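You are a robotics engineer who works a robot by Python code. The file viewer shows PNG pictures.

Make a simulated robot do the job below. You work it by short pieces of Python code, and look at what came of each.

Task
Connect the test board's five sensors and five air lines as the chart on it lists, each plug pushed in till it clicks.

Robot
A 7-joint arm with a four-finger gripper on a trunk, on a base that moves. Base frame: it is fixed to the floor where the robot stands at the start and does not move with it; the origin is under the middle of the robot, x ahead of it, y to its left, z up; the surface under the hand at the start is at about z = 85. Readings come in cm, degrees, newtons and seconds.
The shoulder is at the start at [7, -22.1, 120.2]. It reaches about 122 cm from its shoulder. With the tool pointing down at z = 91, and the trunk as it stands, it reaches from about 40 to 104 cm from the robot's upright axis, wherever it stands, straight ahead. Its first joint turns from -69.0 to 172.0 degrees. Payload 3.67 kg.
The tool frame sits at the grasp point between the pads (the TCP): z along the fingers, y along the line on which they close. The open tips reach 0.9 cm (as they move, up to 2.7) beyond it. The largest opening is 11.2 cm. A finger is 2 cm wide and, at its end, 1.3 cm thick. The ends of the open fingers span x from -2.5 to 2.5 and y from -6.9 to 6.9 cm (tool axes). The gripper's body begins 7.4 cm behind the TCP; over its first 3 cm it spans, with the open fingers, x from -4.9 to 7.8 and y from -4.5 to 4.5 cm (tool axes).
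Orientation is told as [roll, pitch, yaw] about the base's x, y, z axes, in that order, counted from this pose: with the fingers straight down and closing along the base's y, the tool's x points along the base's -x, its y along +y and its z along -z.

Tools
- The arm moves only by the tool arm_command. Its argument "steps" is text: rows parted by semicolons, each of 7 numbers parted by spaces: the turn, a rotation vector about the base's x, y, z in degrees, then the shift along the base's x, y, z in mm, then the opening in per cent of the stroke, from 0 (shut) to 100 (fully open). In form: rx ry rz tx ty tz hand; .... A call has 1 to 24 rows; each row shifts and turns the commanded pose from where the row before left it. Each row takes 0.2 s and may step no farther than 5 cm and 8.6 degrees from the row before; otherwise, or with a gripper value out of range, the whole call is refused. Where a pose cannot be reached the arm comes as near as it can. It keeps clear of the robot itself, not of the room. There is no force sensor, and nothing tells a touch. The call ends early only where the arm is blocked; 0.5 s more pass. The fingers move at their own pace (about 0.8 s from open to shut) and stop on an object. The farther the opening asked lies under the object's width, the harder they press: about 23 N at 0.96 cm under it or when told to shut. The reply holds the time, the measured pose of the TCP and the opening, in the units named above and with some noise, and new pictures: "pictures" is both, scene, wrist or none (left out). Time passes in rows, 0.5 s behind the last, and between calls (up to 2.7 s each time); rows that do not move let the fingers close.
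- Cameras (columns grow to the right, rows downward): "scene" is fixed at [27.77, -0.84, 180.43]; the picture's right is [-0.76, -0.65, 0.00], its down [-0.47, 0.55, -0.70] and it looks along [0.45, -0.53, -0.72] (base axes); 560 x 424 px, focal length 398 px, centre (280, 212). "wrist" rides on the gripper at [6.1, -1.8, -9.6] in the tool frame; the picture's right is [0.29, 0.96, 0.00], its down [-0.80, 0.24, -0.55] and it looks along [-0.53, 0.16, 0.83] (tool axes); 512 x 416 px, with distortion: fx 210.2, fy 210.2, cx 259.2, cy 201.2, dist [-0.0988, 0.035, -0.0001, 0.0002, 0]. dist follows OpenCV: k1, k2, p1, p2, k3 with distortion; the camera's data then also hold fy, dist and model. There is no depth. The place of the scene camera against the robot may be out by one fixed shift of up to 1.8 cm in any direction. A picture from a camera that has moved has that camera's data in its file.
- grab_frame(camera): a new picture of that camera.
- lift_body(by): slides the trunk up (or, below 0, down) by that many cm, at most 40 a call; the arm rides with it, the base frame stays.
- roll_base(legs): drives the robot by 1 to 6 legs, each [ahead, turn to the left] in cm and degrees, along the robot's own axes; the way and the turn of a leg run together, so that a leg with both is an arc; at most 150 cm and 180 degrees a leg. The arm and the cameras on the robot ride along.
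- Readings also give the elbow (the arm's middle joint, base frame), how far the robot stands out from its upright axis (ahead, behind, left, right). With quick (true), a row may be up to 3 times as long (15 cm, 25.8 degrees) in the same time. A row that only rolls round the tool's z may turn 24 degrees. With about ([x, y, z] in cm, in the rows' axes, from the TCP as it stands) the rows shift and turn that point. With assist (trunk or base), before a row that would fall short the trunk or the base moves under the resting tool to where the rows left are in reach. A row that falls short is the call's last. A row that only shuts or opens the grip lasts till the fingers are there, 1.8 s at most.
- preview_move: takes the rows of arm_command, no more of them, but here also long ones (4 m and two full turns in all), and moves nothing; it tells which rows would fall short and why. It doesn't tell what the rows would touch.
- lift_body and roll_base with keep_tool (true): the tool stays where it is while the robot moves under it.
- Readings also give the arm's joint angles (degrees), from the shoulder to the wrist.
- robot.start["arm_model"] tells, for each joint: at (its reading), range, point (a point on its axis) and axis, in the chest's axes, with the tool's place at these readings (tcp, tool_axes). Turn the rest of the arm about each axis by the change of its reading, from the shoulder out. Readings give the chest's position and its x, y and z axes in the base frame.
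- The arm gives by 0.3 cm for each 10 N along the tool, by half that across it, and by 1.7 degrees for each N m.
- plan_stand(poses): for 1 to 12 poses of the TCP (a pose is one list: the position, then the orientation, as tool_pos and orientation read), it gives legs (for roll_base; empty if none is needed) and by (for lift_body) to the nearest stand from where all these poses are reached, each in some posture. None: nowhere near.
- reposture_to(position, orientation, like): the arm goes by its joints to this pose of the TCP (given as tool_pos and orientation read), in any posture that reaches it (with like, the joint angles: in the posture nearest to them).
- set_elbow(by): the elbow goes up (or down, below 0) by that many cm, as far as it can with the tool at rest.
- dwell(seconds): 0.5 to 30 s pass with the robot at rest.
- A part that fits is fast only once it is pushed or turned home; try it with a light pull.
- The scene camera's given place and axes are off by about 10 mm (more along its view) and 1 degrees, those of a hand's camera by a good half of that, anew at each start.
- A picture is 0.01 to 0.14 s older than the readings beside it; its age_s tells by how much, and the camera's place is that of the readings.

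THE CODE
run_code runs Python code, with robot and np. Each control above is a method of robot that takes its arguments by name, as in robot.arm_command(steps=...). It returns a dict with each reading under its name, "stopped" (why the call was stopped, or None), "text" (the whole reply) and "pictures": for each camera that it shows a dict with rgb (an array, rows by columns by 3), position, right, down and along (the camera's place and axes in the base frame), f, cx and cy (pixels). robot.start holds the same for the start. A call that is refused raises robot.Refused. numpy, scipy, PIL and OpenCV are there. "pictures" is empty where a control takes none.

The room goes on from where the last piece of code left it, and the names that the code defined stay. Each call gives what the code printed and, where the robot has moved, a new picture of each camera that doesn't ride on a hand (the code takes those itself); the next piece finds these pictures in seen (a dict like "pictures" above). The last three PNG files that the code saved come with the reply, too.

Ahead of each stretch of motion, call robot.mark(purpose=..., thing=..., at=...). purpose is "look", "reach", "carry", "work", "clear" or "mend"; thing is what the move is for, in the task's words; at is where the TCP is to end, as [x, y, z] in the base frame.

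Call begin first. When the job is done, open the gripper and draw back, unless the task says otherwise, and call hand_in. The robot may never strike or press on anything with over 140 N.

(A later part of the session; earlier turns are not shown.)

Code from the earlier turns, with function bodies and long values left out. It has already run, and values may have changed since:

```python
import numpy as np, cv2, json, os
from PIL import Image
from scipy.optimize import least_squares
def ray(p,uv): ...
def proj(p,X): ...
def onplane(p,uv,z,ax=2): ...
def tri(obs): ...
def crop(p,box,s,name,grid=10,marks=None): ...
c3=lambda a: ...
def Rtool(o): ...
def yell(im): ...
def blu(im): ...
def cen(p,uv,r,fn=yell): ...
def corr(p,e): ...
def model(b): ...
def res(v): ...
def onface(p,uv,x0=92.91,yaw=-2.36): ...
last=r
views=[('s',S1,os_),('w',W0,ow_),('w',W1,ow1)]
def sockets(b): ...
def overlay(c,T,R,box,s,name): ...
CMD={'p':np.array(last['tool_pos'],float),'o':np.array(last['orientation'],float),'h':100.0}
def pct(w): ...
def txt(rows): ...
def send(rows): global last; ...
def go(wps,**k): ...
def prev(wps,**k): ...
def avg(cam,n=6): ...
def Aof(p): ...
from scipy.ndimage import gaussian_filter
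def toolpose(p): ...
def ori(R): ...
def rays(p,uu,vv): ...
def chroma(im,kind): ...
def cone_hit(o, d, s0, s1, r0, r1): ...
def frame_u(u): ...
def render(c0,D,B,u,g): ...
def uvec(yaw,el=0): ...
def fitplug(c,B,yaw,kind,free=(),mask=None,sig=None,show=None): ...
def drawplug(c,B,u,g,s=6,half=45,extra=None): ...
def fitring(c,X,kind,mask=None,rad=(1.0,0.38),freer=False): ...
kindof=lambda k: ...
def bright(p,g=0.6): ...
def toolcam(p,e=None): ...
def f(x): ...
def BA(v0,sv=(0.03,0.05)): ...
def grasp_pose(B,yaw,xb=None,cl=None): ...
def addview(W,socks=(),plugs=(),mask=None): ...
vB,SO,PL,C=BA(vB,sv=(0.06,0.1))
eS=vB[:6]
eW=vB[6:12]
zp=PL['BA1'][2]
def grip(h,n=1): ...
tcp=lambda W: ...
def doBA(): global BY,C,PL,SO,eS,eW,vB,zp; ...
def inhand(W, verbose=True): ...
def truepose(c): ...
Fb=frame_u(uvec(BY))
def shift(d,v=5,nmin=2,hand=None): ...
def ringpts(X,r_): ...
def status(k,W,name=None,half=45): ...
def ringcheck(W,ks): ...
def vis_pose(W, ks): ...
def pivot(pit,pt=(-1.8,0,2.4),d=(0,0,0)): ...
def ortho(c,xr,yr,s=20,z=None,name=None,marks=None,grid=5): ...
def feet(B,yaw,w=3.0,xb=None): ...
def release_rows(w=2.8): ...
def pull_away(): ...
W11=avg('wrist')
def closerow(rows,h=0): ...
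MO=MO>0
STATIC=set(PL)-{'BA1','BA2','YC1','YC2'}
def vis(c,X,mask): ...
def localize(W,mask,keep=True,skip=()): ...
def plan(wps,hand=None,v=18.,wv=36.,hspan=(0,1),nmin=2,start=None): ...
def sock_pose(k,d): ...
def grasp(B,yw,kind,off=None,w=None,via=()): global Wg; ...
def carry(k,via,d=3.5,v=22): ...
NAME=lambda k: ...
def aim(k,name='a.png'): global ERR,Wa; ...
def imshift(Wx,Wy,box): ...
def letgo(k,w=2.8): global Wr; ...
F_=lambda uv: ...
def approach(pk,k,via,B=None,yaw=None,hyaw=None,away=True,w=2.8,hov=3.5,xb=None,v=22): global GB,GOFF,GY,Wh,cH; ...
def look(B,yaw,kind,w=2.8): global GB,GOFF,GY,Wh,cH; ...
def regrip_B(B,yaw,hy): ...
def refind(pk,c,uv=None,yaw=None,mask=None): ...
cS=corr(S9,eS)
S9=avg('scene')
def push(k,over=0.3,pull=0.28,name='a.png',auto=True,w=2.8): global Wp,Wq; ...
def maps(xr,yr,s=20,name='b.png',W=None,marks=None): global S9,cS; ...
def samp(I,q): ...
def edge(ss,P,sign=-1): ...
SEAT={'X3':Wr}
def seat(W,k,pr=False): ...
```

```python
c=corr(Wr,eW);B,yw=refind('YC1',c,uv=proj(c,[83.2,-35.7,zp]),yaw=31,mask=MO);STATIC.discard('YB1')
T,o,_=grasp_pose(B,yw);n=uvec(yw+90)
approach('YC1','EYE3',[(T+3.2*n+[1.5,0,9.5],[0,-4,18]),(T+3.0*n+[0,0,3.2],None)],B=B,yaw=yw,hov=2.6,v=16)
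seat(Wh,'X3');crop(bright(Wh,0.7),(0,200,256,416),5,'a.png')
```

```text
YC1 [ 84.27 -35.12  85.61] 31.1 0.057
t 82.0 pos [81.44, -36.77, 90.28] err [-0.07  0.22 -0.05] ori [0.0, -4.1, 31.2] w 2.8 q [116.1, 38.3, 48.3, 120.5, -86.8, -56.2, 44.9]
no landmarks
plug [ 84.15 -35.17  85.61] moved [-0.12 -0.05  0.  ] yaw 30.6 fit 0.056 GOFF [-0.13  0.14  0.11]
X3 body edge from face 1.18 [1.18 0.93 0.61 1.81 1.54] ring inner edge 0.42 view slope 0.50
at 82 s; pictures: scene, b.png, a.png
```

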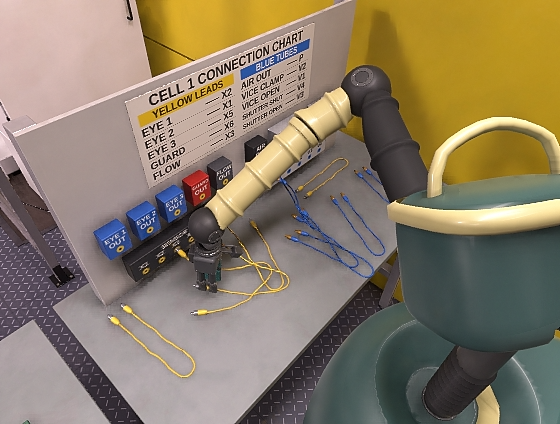

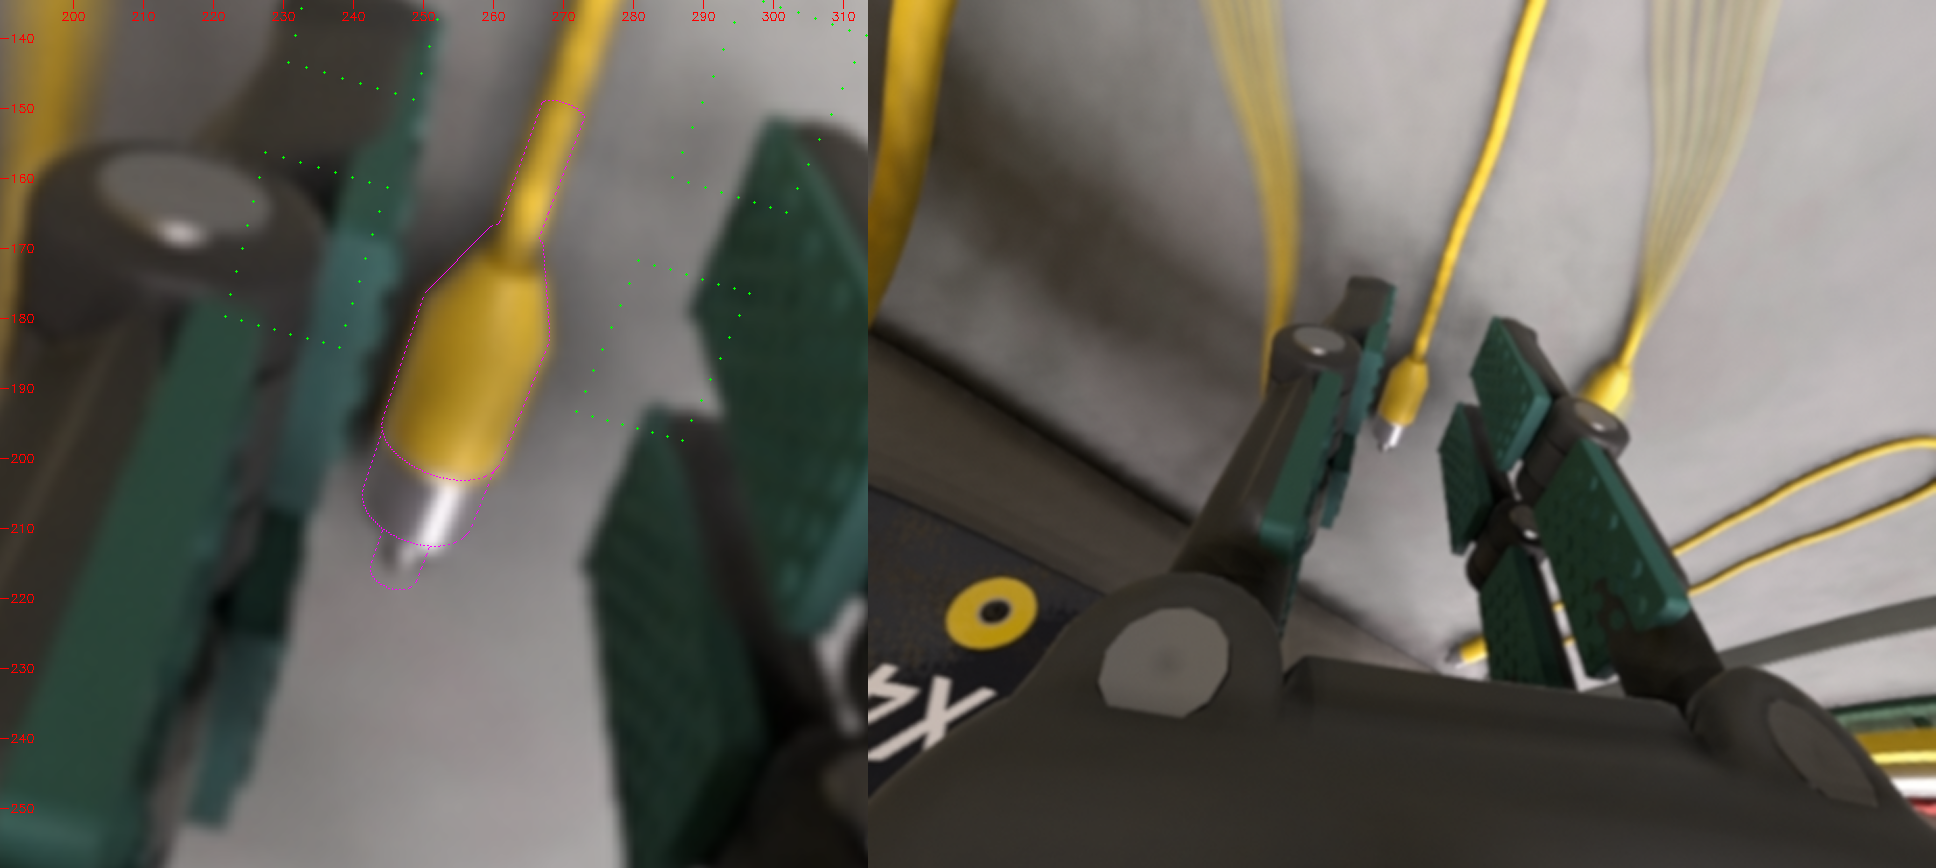

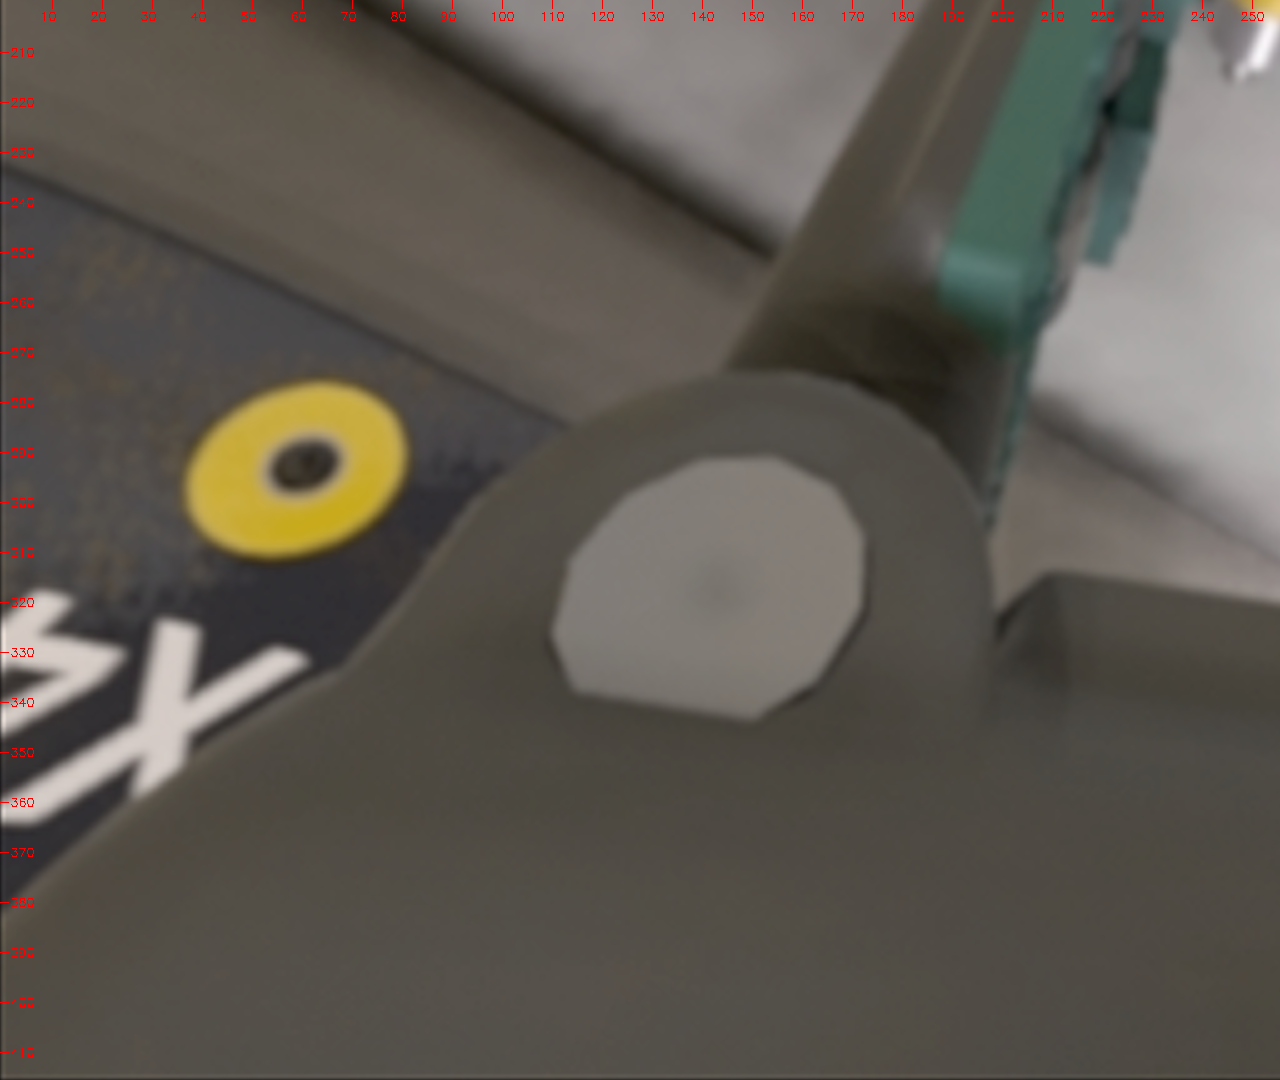

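```python
look(GB,GY,'Y')
grasp(GB,GY,'Y',off=GOFF)
carry('EYE3',[(CMD['p']+[-0.8,1.0,4],CMD['o']),([80.5,-36,100],[0,-4,12])],v=18)
aim('EYE3');
for k in('X3','X5','X6'): seat(Wa,k)
maps((55,97),(-68,-18),s=18,W=Wa)
```

```text
no landmarks
plug [ 84.15 -35.16  85.61] moved [0. 0. 0.] yaw 30.7 fit 0.057 GOFF [-0.14  0.14  0.11]
t 84.1 pos [81.32, -36.94, 87.93] err [-0.07  0.08  0.16] ori [0.0, -4.0, 30.7] w 1.38 q [114.2, 37.7, 47.5, 120.0, -89.1, -54.8, 46.6]
edge shift along axis -0.035 step 0.44
t 86.5 pos [85.07, -38.62, 108.97] err [0.09 0.09 0.43] ori [-0.3, -4.2, -2.1] w 1.38 q [130.1, 40.0, 52.8, 115.5, -69.8, -69.1, 66.4]
marks ['EYE3', 'FLOW', 'GUARD'] rms 0.23 fix [-0.06  0.16 -0.02] true-CMD [-0.02  0.11  0.27] [-0.3  -0.21  0.2 ]
edge shift along axis -0.062 step 0.56
ring fit [-0. -0. -0.] 3.8 socket - tip [ 3.44  0.01 -0.13]
code43:4: RuntimeWarning: invalid value encountered in scalar divide
  gr=sign*np.gradient(gaussian_filter(P,1.5));i=np.argmax(gr);w=np.clip(gr-0.5*gr[i],0,None)*(np.abs(ss-ss[i])<0.25);return (w*ss).sum()/w.sum()
Traceback (most recent call last):
  File "code46", line 6, in <module>
    for k in('X3','X5','X6'): seat(Wa,k)
                              ~~~~^^^^^^
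  File "code44", line 9, in seat
    A=np.array(A);b=np.array(b);x=least_squares(lambda x:A@x-b,[0,0],loss='soft_l1',f_scale=0.02).x;X=X+Fb[:,1]*x[0]+Fb[:,2]*x[1]
                                  ~~~~~~~~~~~~~^^^^^^^^^^^^^^^^^^^^^^^^^^^^^^^^^^^^^^^^^^^^^^^^^^
ValueError: Residuals are not finite in the initial point.
at 87 s; pictures: scene, b.png, a.png
```

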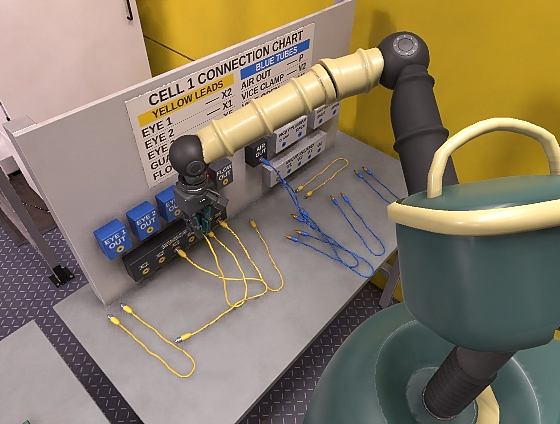

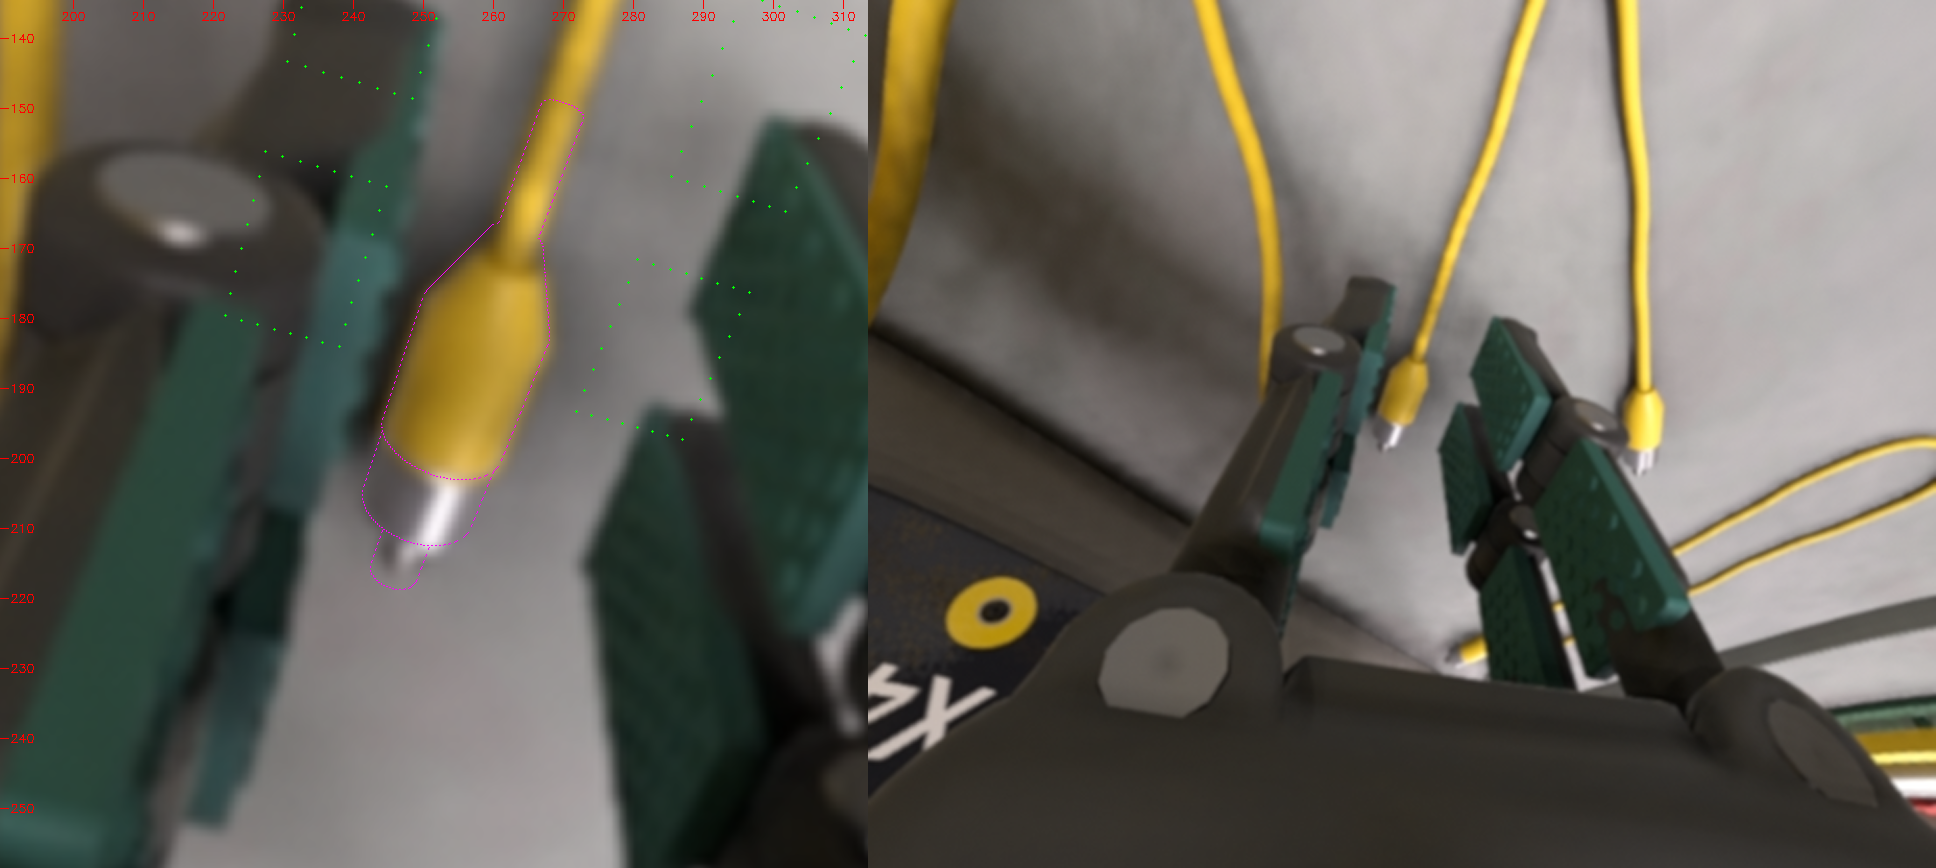

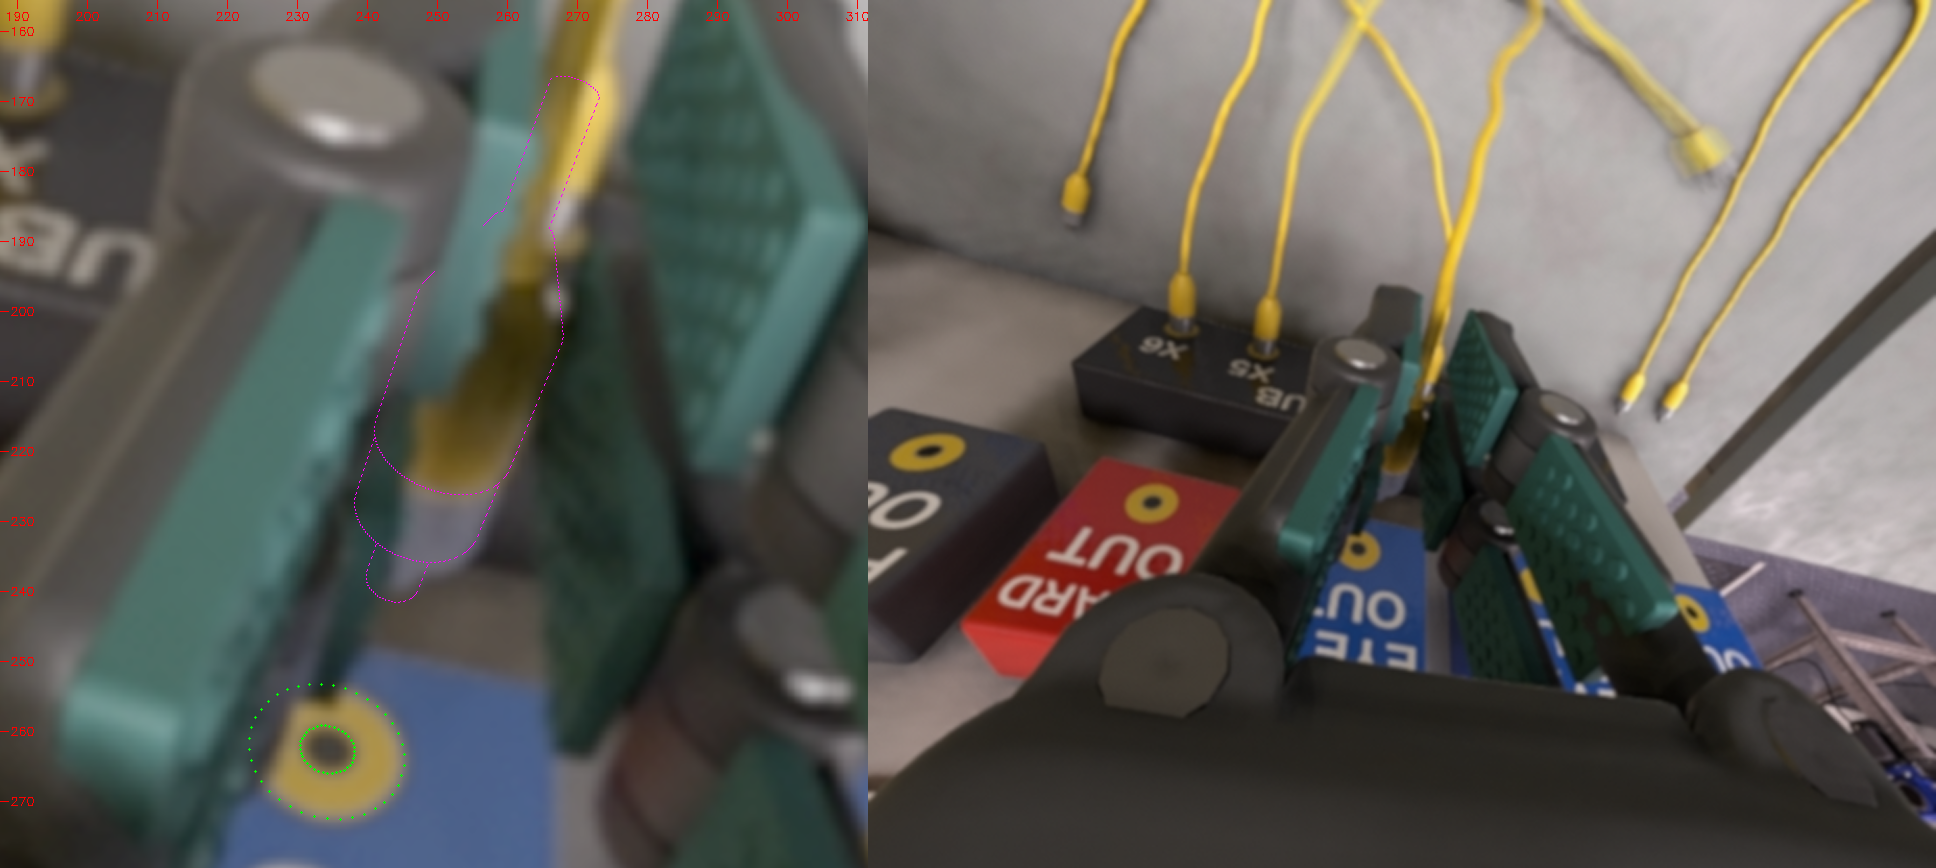

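```python
views.pop();aim('EYE3','c.png')
if push('EYE3'): seat(Wr,'EYE3');SEAT['EYE3']=Wr
maps((55,97),(-68,-12),s=16)
```

```text
marks ['EYE3', 'FLOW', 'GUARD'] rms 0.21 fix [-0.07  0.16 -0.02] true-CMD [-0.03  0.11  0.26] [-0.29 -0.22  0.22]
edge shift along axis -0.071 step 0.56
ring fit [-0. -0.  0.] 3.8 socket - tip [ 3.46  0.01 -0.13]
t 89.2 pos [89.36, -38.86, 108.49] err [-0.37  0.02  0.07] ori [0.0, -3.9, -2.0] w 1.38 q [127.9, 38.1, 53.0, 109.2, -68.7, -69.4, 62.2]
pin depth 0.88 lag [0.46 0.08 0.35] slid 0.05
t 90.0 pos [89.34, -38.82, 108.42] err [0.27 0.04 0.  ] ori [0.2, -4.5, -2.1] w 1.38 q [127.6, 38.6, 53.5, 109.9, -70.0, -69.2, 63.0]
under pull: hand moved [-0.02  0.04 -0.07] plug slid 0.01 face moved px [0.03 0.26]
t 90.8 pos [88.98, -38.74, 108.43] err [-0.09  0.12  0.01] ori [0.1, -3.9, -2.1] w 2.81 q [127.5, 38.5, 53.5, 109.9, -69.3, -69.4, 62.8]
spring back [-0.36  0.07  0.01]
on release face moved px [-2.05  3.71]
HOLDS
EYE3 body edge from face 1.27 [1.28 1.27 1.27 1.27 1.27] ring inner edge 0.60 view slope 0.98
at 91 s; pictures: scene, c.png, a.png, b.png
```

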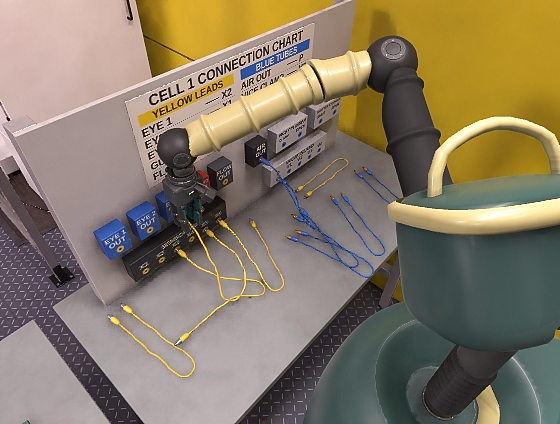

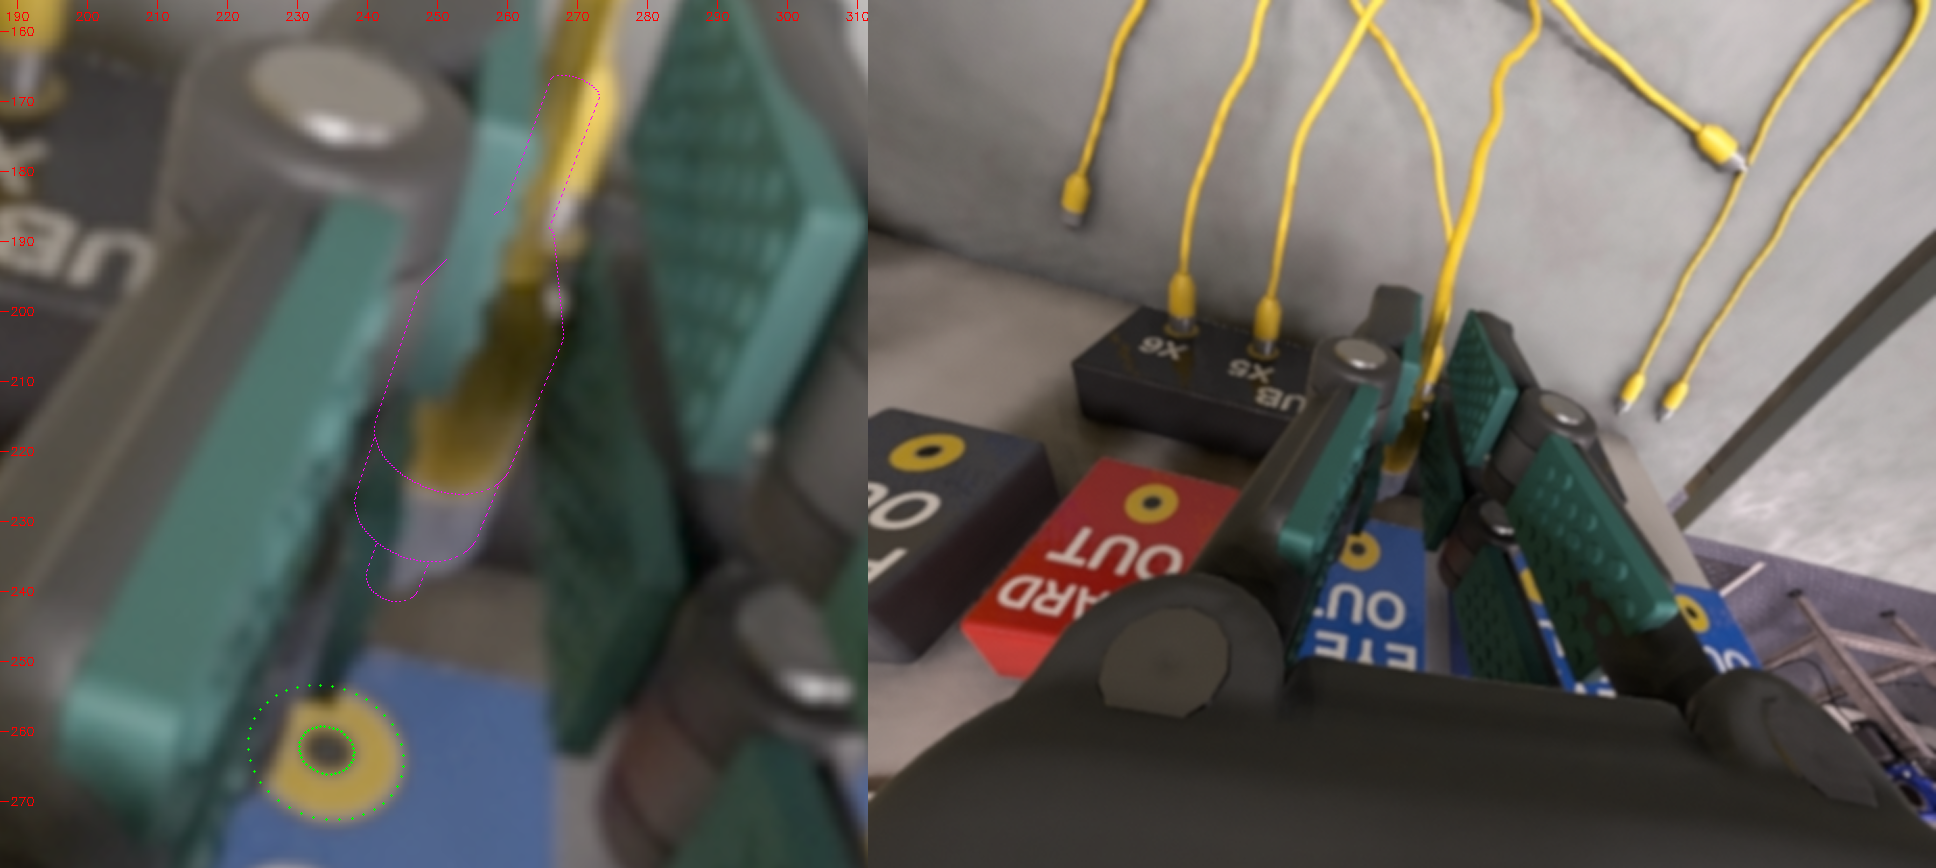

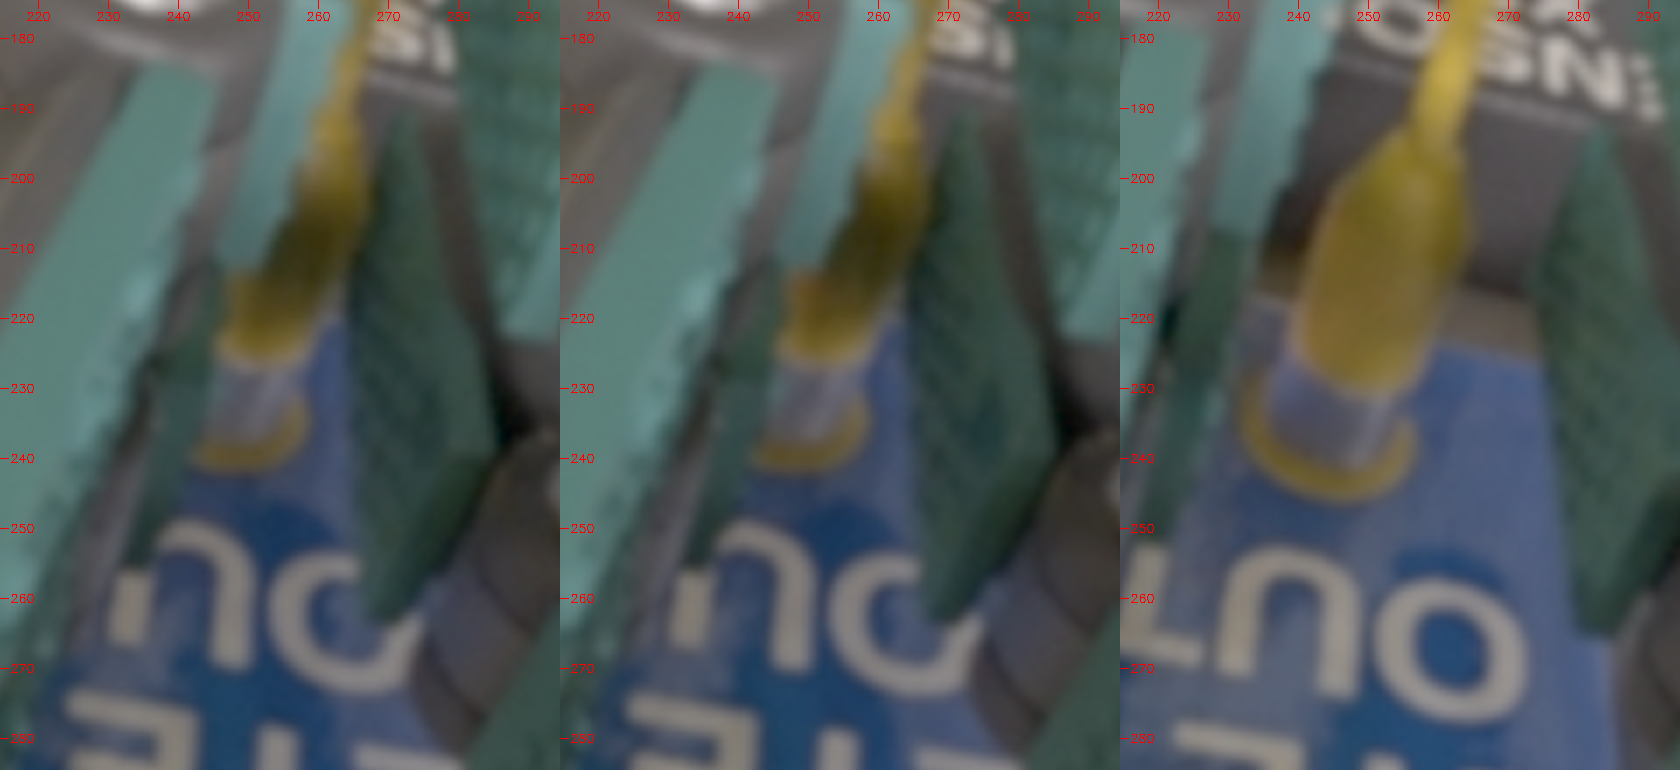

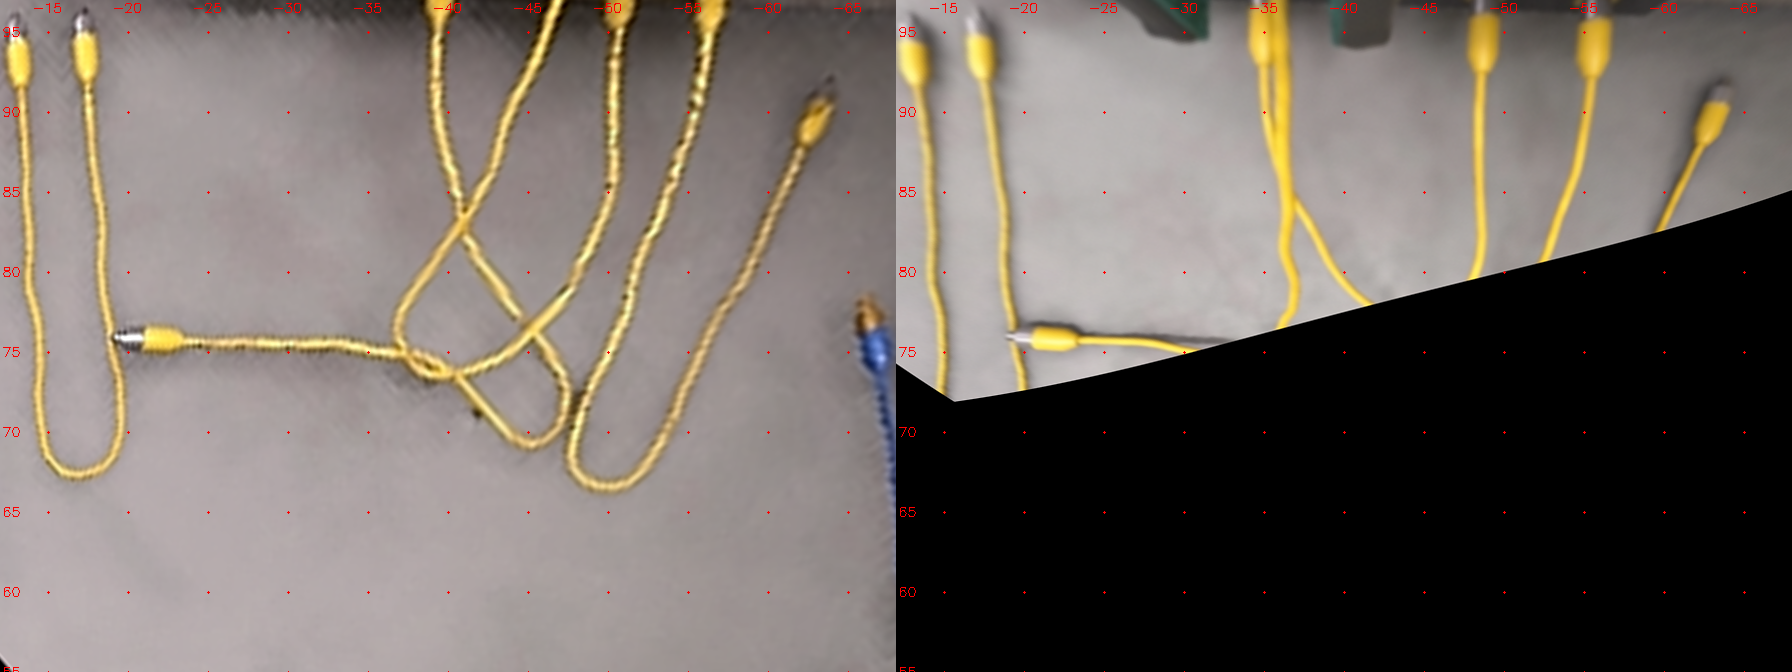

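```python
c=corr(Wr,eW);B,yw=refind('YD2',c,uv=proj(c,[89.3,-62.8,zp]),yaw=-18,mask=MO)
approach('YD2','GUARD',[([84.5,-47,113],[0,-4,-6]),([84.5,-61,107],[0,-4,-14]),([86.3,-62,97],None)],B=B,yaw=yw)
```

```text
YD2 [ 90.32 -63.28  85.61] -23.7 0.045
t 93.7 pos [87.46, -61.98, 91.4] err [0.09 0.07 0.17] ori [-0.2, -4.0, -23.6] w 2.81 q [122.5, 58.0, 39.7, 111.4, -85.8, -63.0, 71.1]
no landmarks
plug [ 90.11 -63.2   85.61] moved [-0.21  0.07  0.  ] yaw -22.2 fit 0.054 GOFF [-0.02  0.14  0.15]
at 94 s; pictures: scene, b.png
```

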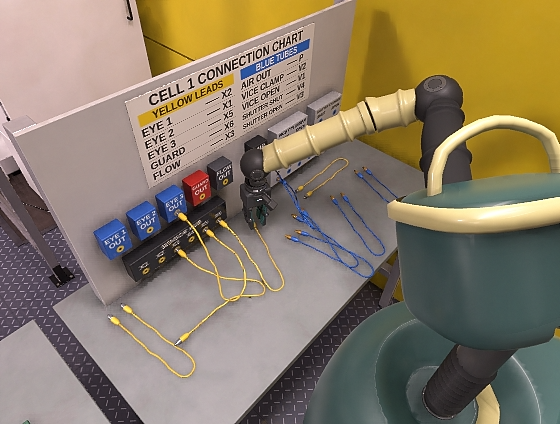

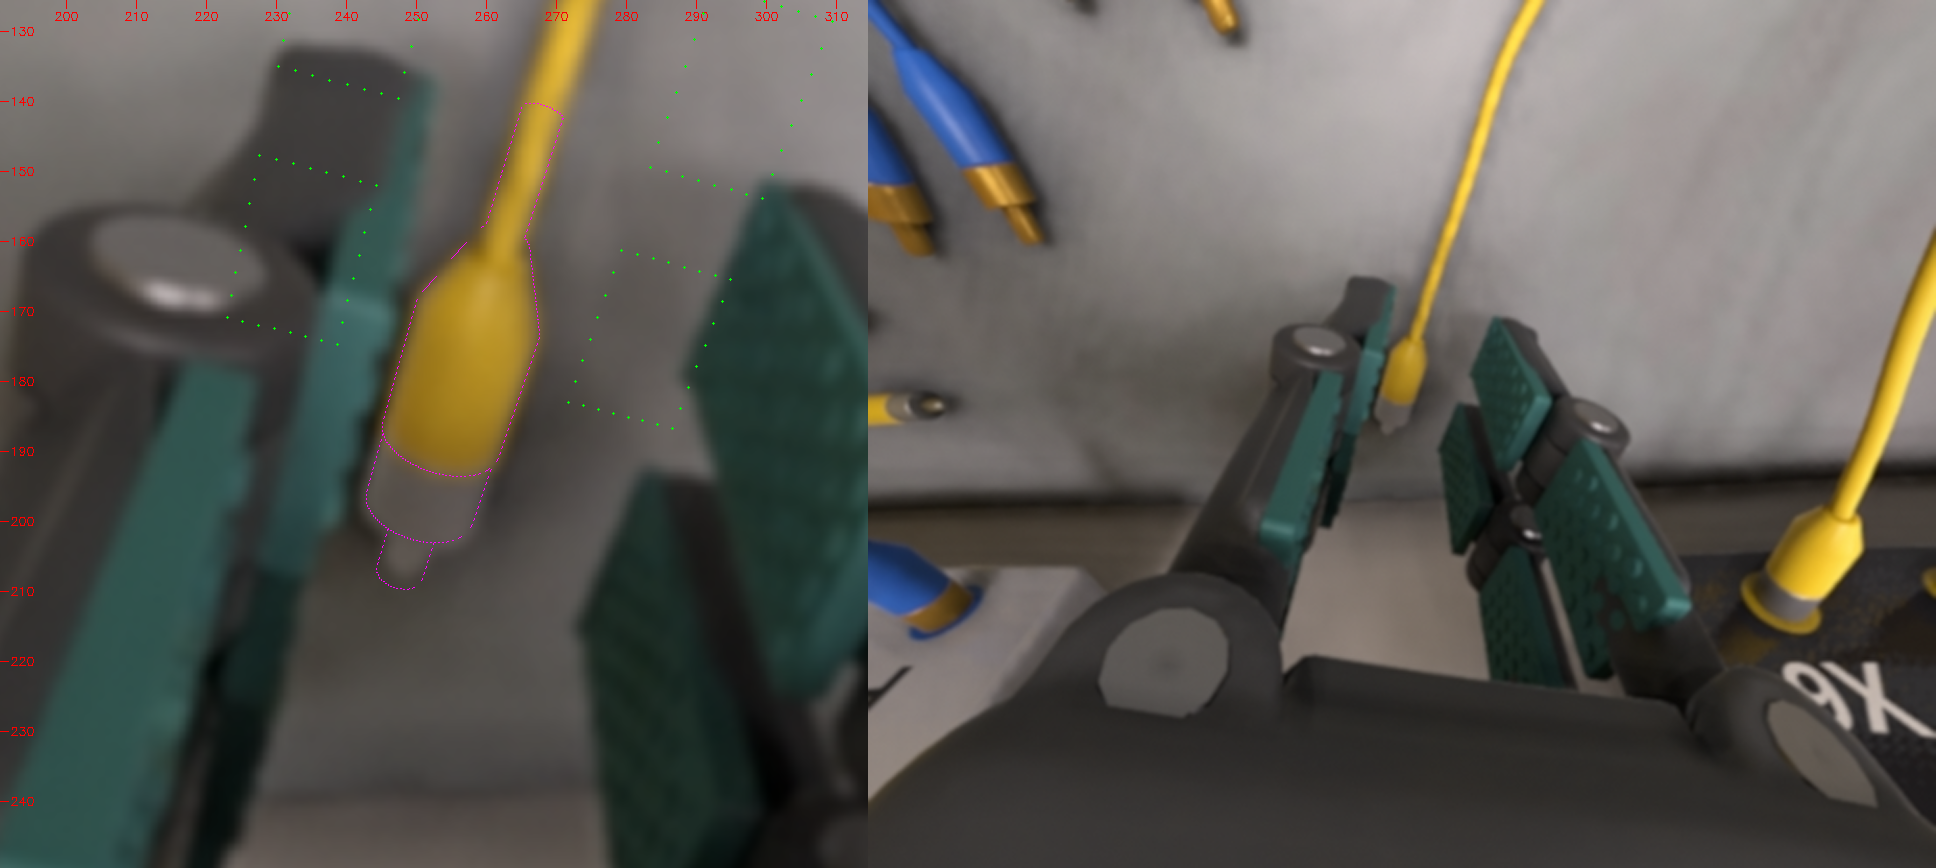

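```python
OFF=np.array([-0.08,0.13,0.17])
def finish(k,w=2.8):
    aim(k,'c.png');s=inhand(Wa,False)
    if abs(ERR[1])<0.45 and abs(ERR[2])<0.4 and 3.0<ERR[0]<4.0 and abs(s+0.03)<0.17:
        if push(k,w=w):
            SEAT[k]=Wr
            try: seat(Wr,k)
            except Exception as e: print('seat failed',e)
            return True
    else: print('NOT PUSHED')
    return False
grasp(GB,GY,'Y',off=GOFF)
carry('GUARD',[(CMD['p']+[-1.5,0.5,5],CMD['o']),([83,-56,104],[0,-4,-10])],v=18)
finish('GUARD');maps((55,97),(-68,-12),s=16)
```

```text
t 95.2 pos [87.05, -62.03, 87.76] err [0.03 0.04 0.03] ori [0.0, -4.0, -22.3] w 1.42 q [119.9, 57.8, 38.9, 111.3, -88.0, -60.1, 70.9]
edge shift along axis 0.032 step 0.59
t 97.9 pos [84.62, -46.97, 108.69] err [0.02 0.23 0.16] ori [-0.1, -4.3, -2.4] w 1.42 q [132.2, 49.0, 50.1, 117.2, -72.4, -71.8, 60.7]
marks ['EYE1', 'FLOW', 'GUARD'] rms 0.64 fix [-0.03  0.03  0.03] true-CMD [0.   0.15 0.2 ] [-0.05 -0.3  -0.1 ]
edge shift along axis 0.02 step 0.51
ring fit [-0.   -0.04 -0.  ] 3.8 socket - tip [ 3.39 -0.05 -0.06]
t 99.8 pos [88.94, -47.22, 108.57] err [-0.34  0.2   0.1 ] ori [-0.1, -3.9, -2.7] w 1.42 q [129.6, 46.5, 50.7, 110.8, -71.2, -71.8, 56.9]
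pin depth 0.92 lag [0.36 0.04 0.06] slid -0.02
t 100.7 pos [88.91, -47.26, 108.53] err [0.24 0.14 0.06] ori [0.0, -4.6, -2.2] w 1.42 q [130.0, 46.9, 50.5, 111.5, -71.8, -71.4, 57.1]
under pull: hand moved [-0.03 -0.04 -0.04] plug slid 0.0 face moved px [0.22 0.2 ]
t 101.5 pos [88.61, -47.24, 108.68] err [-0.06  0.16  0.21] ori [-0.3, -4.1, -2.3] w 2.82 q [130.1, 46.6, 50.4, 111.6, -71.5, -71.7, 57.3]
spring back [-0.3   0.01  0.15]
on release face moved px [-2.33  2.14]
HOLDS
GUARD body edge from face 1.32 [1.35 1.33 1.32 1.31 1.27] ring inner edge 0.57 view slope 0.98
at 102 s; pictures: scene, c.png, a.png, b.png
```

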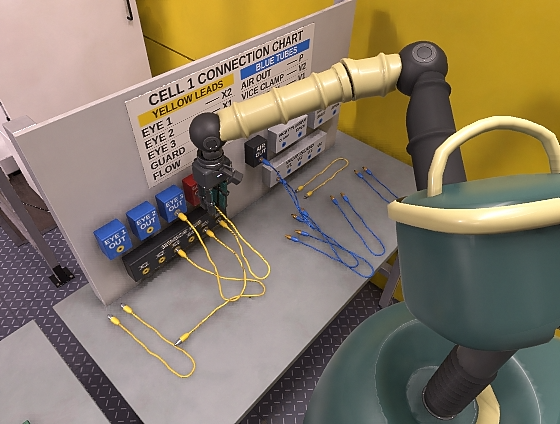

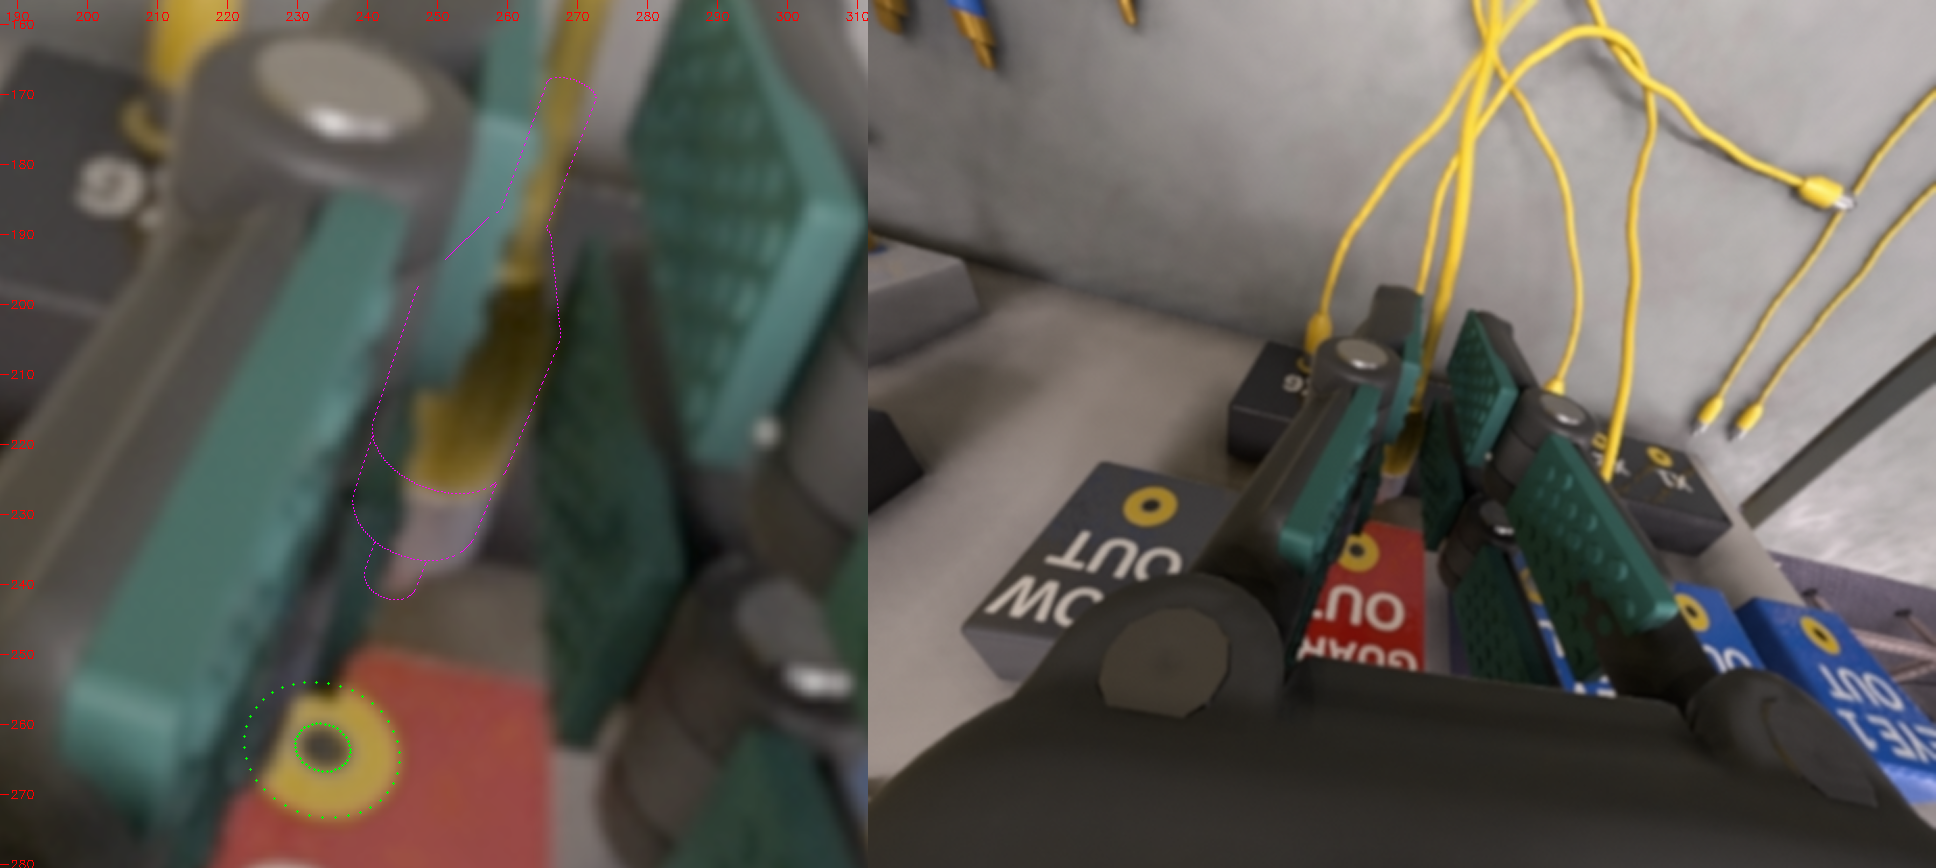

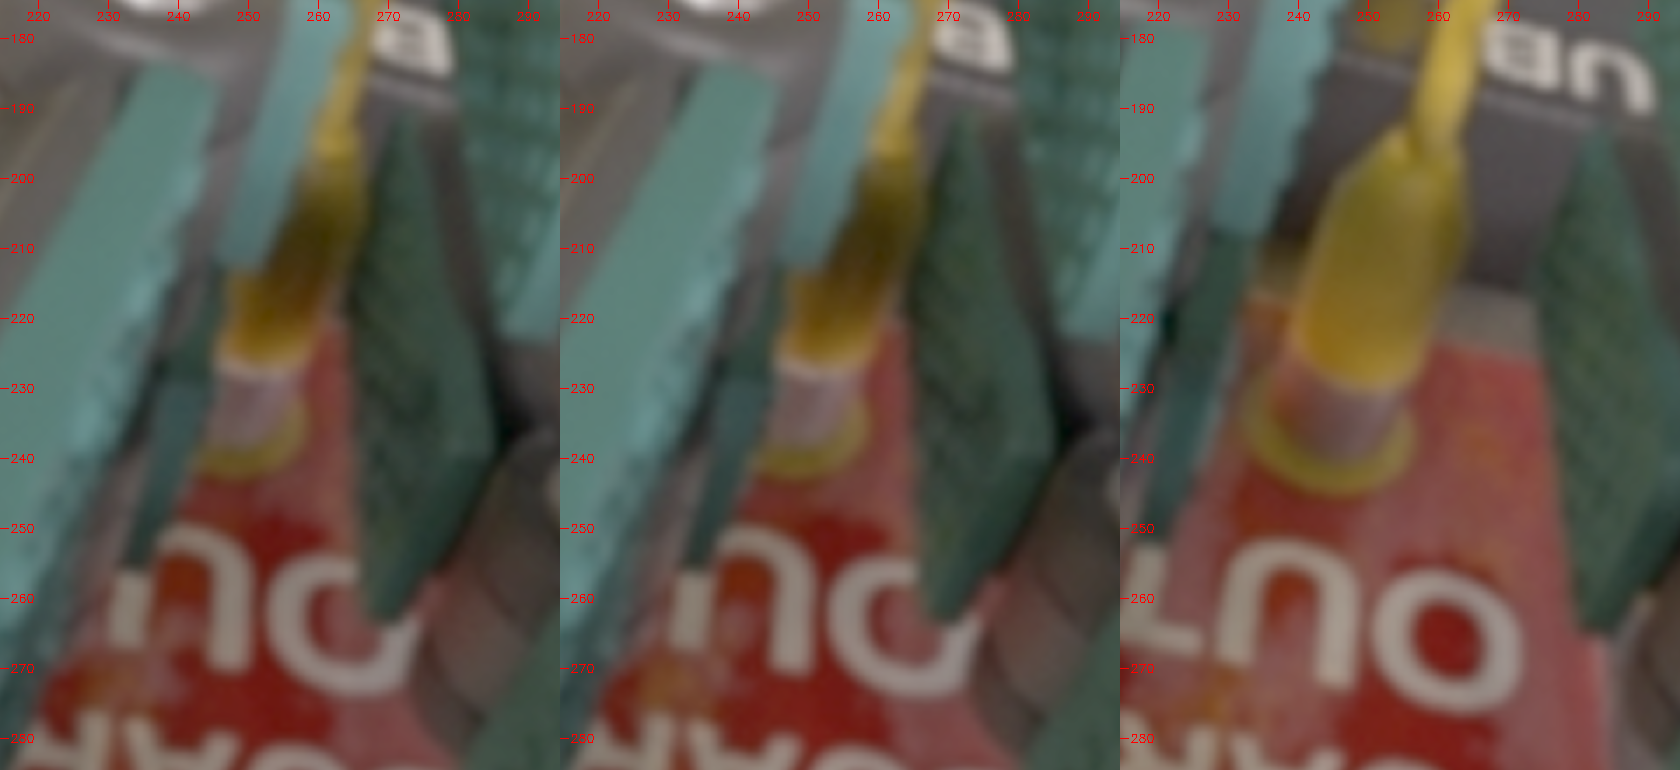

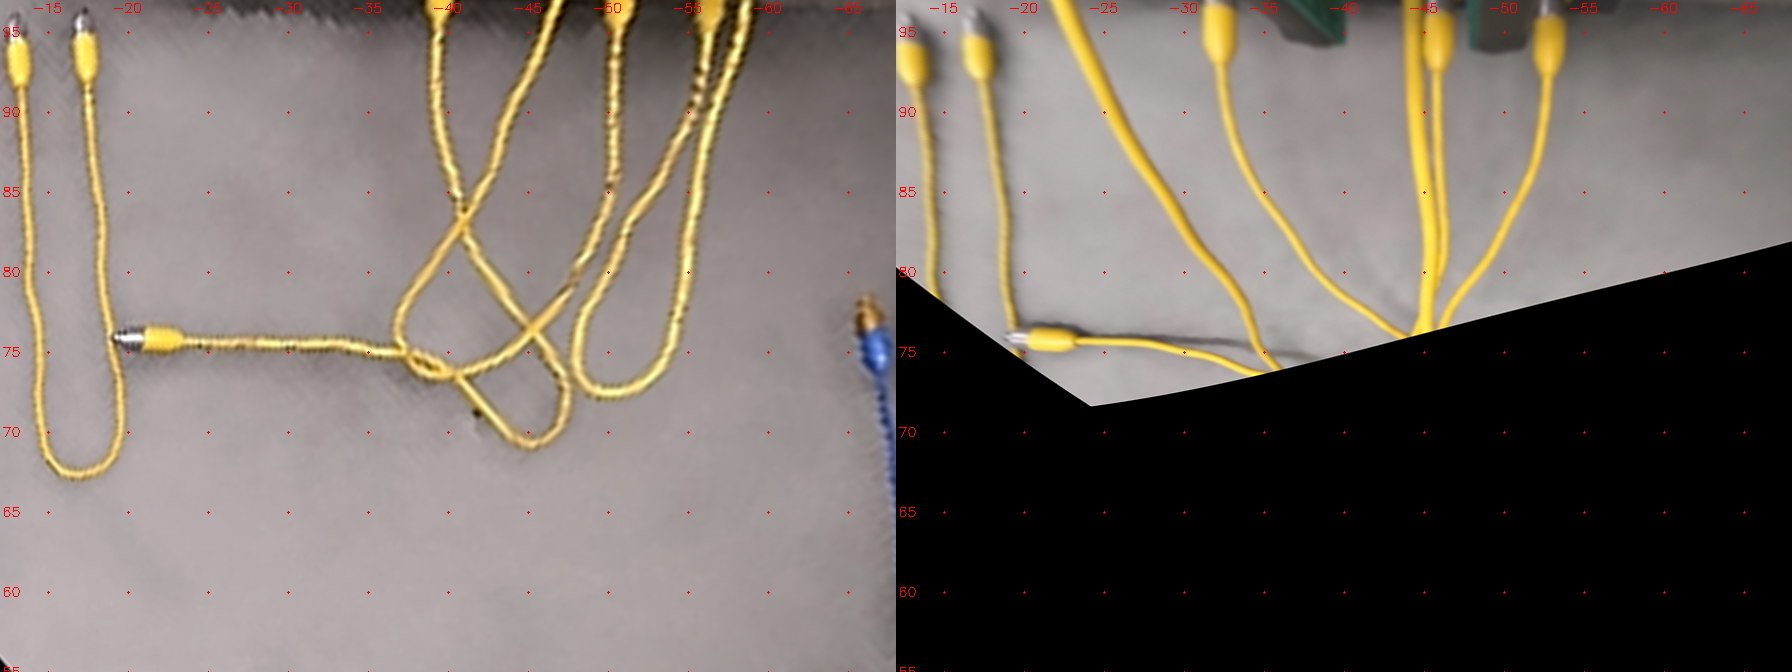

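```python
c=corr(Wr,eW);PL['YB1']=np.array([75.8,-22,zp]);pobs_YB1=None
B,yw=refind('YB1',cS,uv=proj(cS,[75.8,-22,zp]),yaw=88);B,yw=refind('YB1',c,uv=proj(c,[75.8,-22,zp]),yaw=88,mask=MO)
approach('YB1','FLOW',[([80,-38,112],[0,-4,25]),([76,-25.5,101],[0,-4,72])],B=B,yaw=yw)
```

```text
YB1 [ 75.86 -20.88  85.61] 84.3 0.282
YB1 [ 75.86 -20.85  85.61] 87.6 0.146
t 105.0 pos [75.59, -24.19, 91.13] err [-0.21  0.16 -0.09] ori [0.0, -4.1, 87.4] w 2.82 q [110.5, 28.8, 58.4, 122.2, -85.3, -58.7, 1.3]
no landmarks
plug [ 75.89 -20.83  85.61] moved [0.03 0.02 0.  ] yaw 87.0 fit 0.165 GOFF [-0.22  0.12  0.05]
at 105 s; pictures: scene, b.png
```

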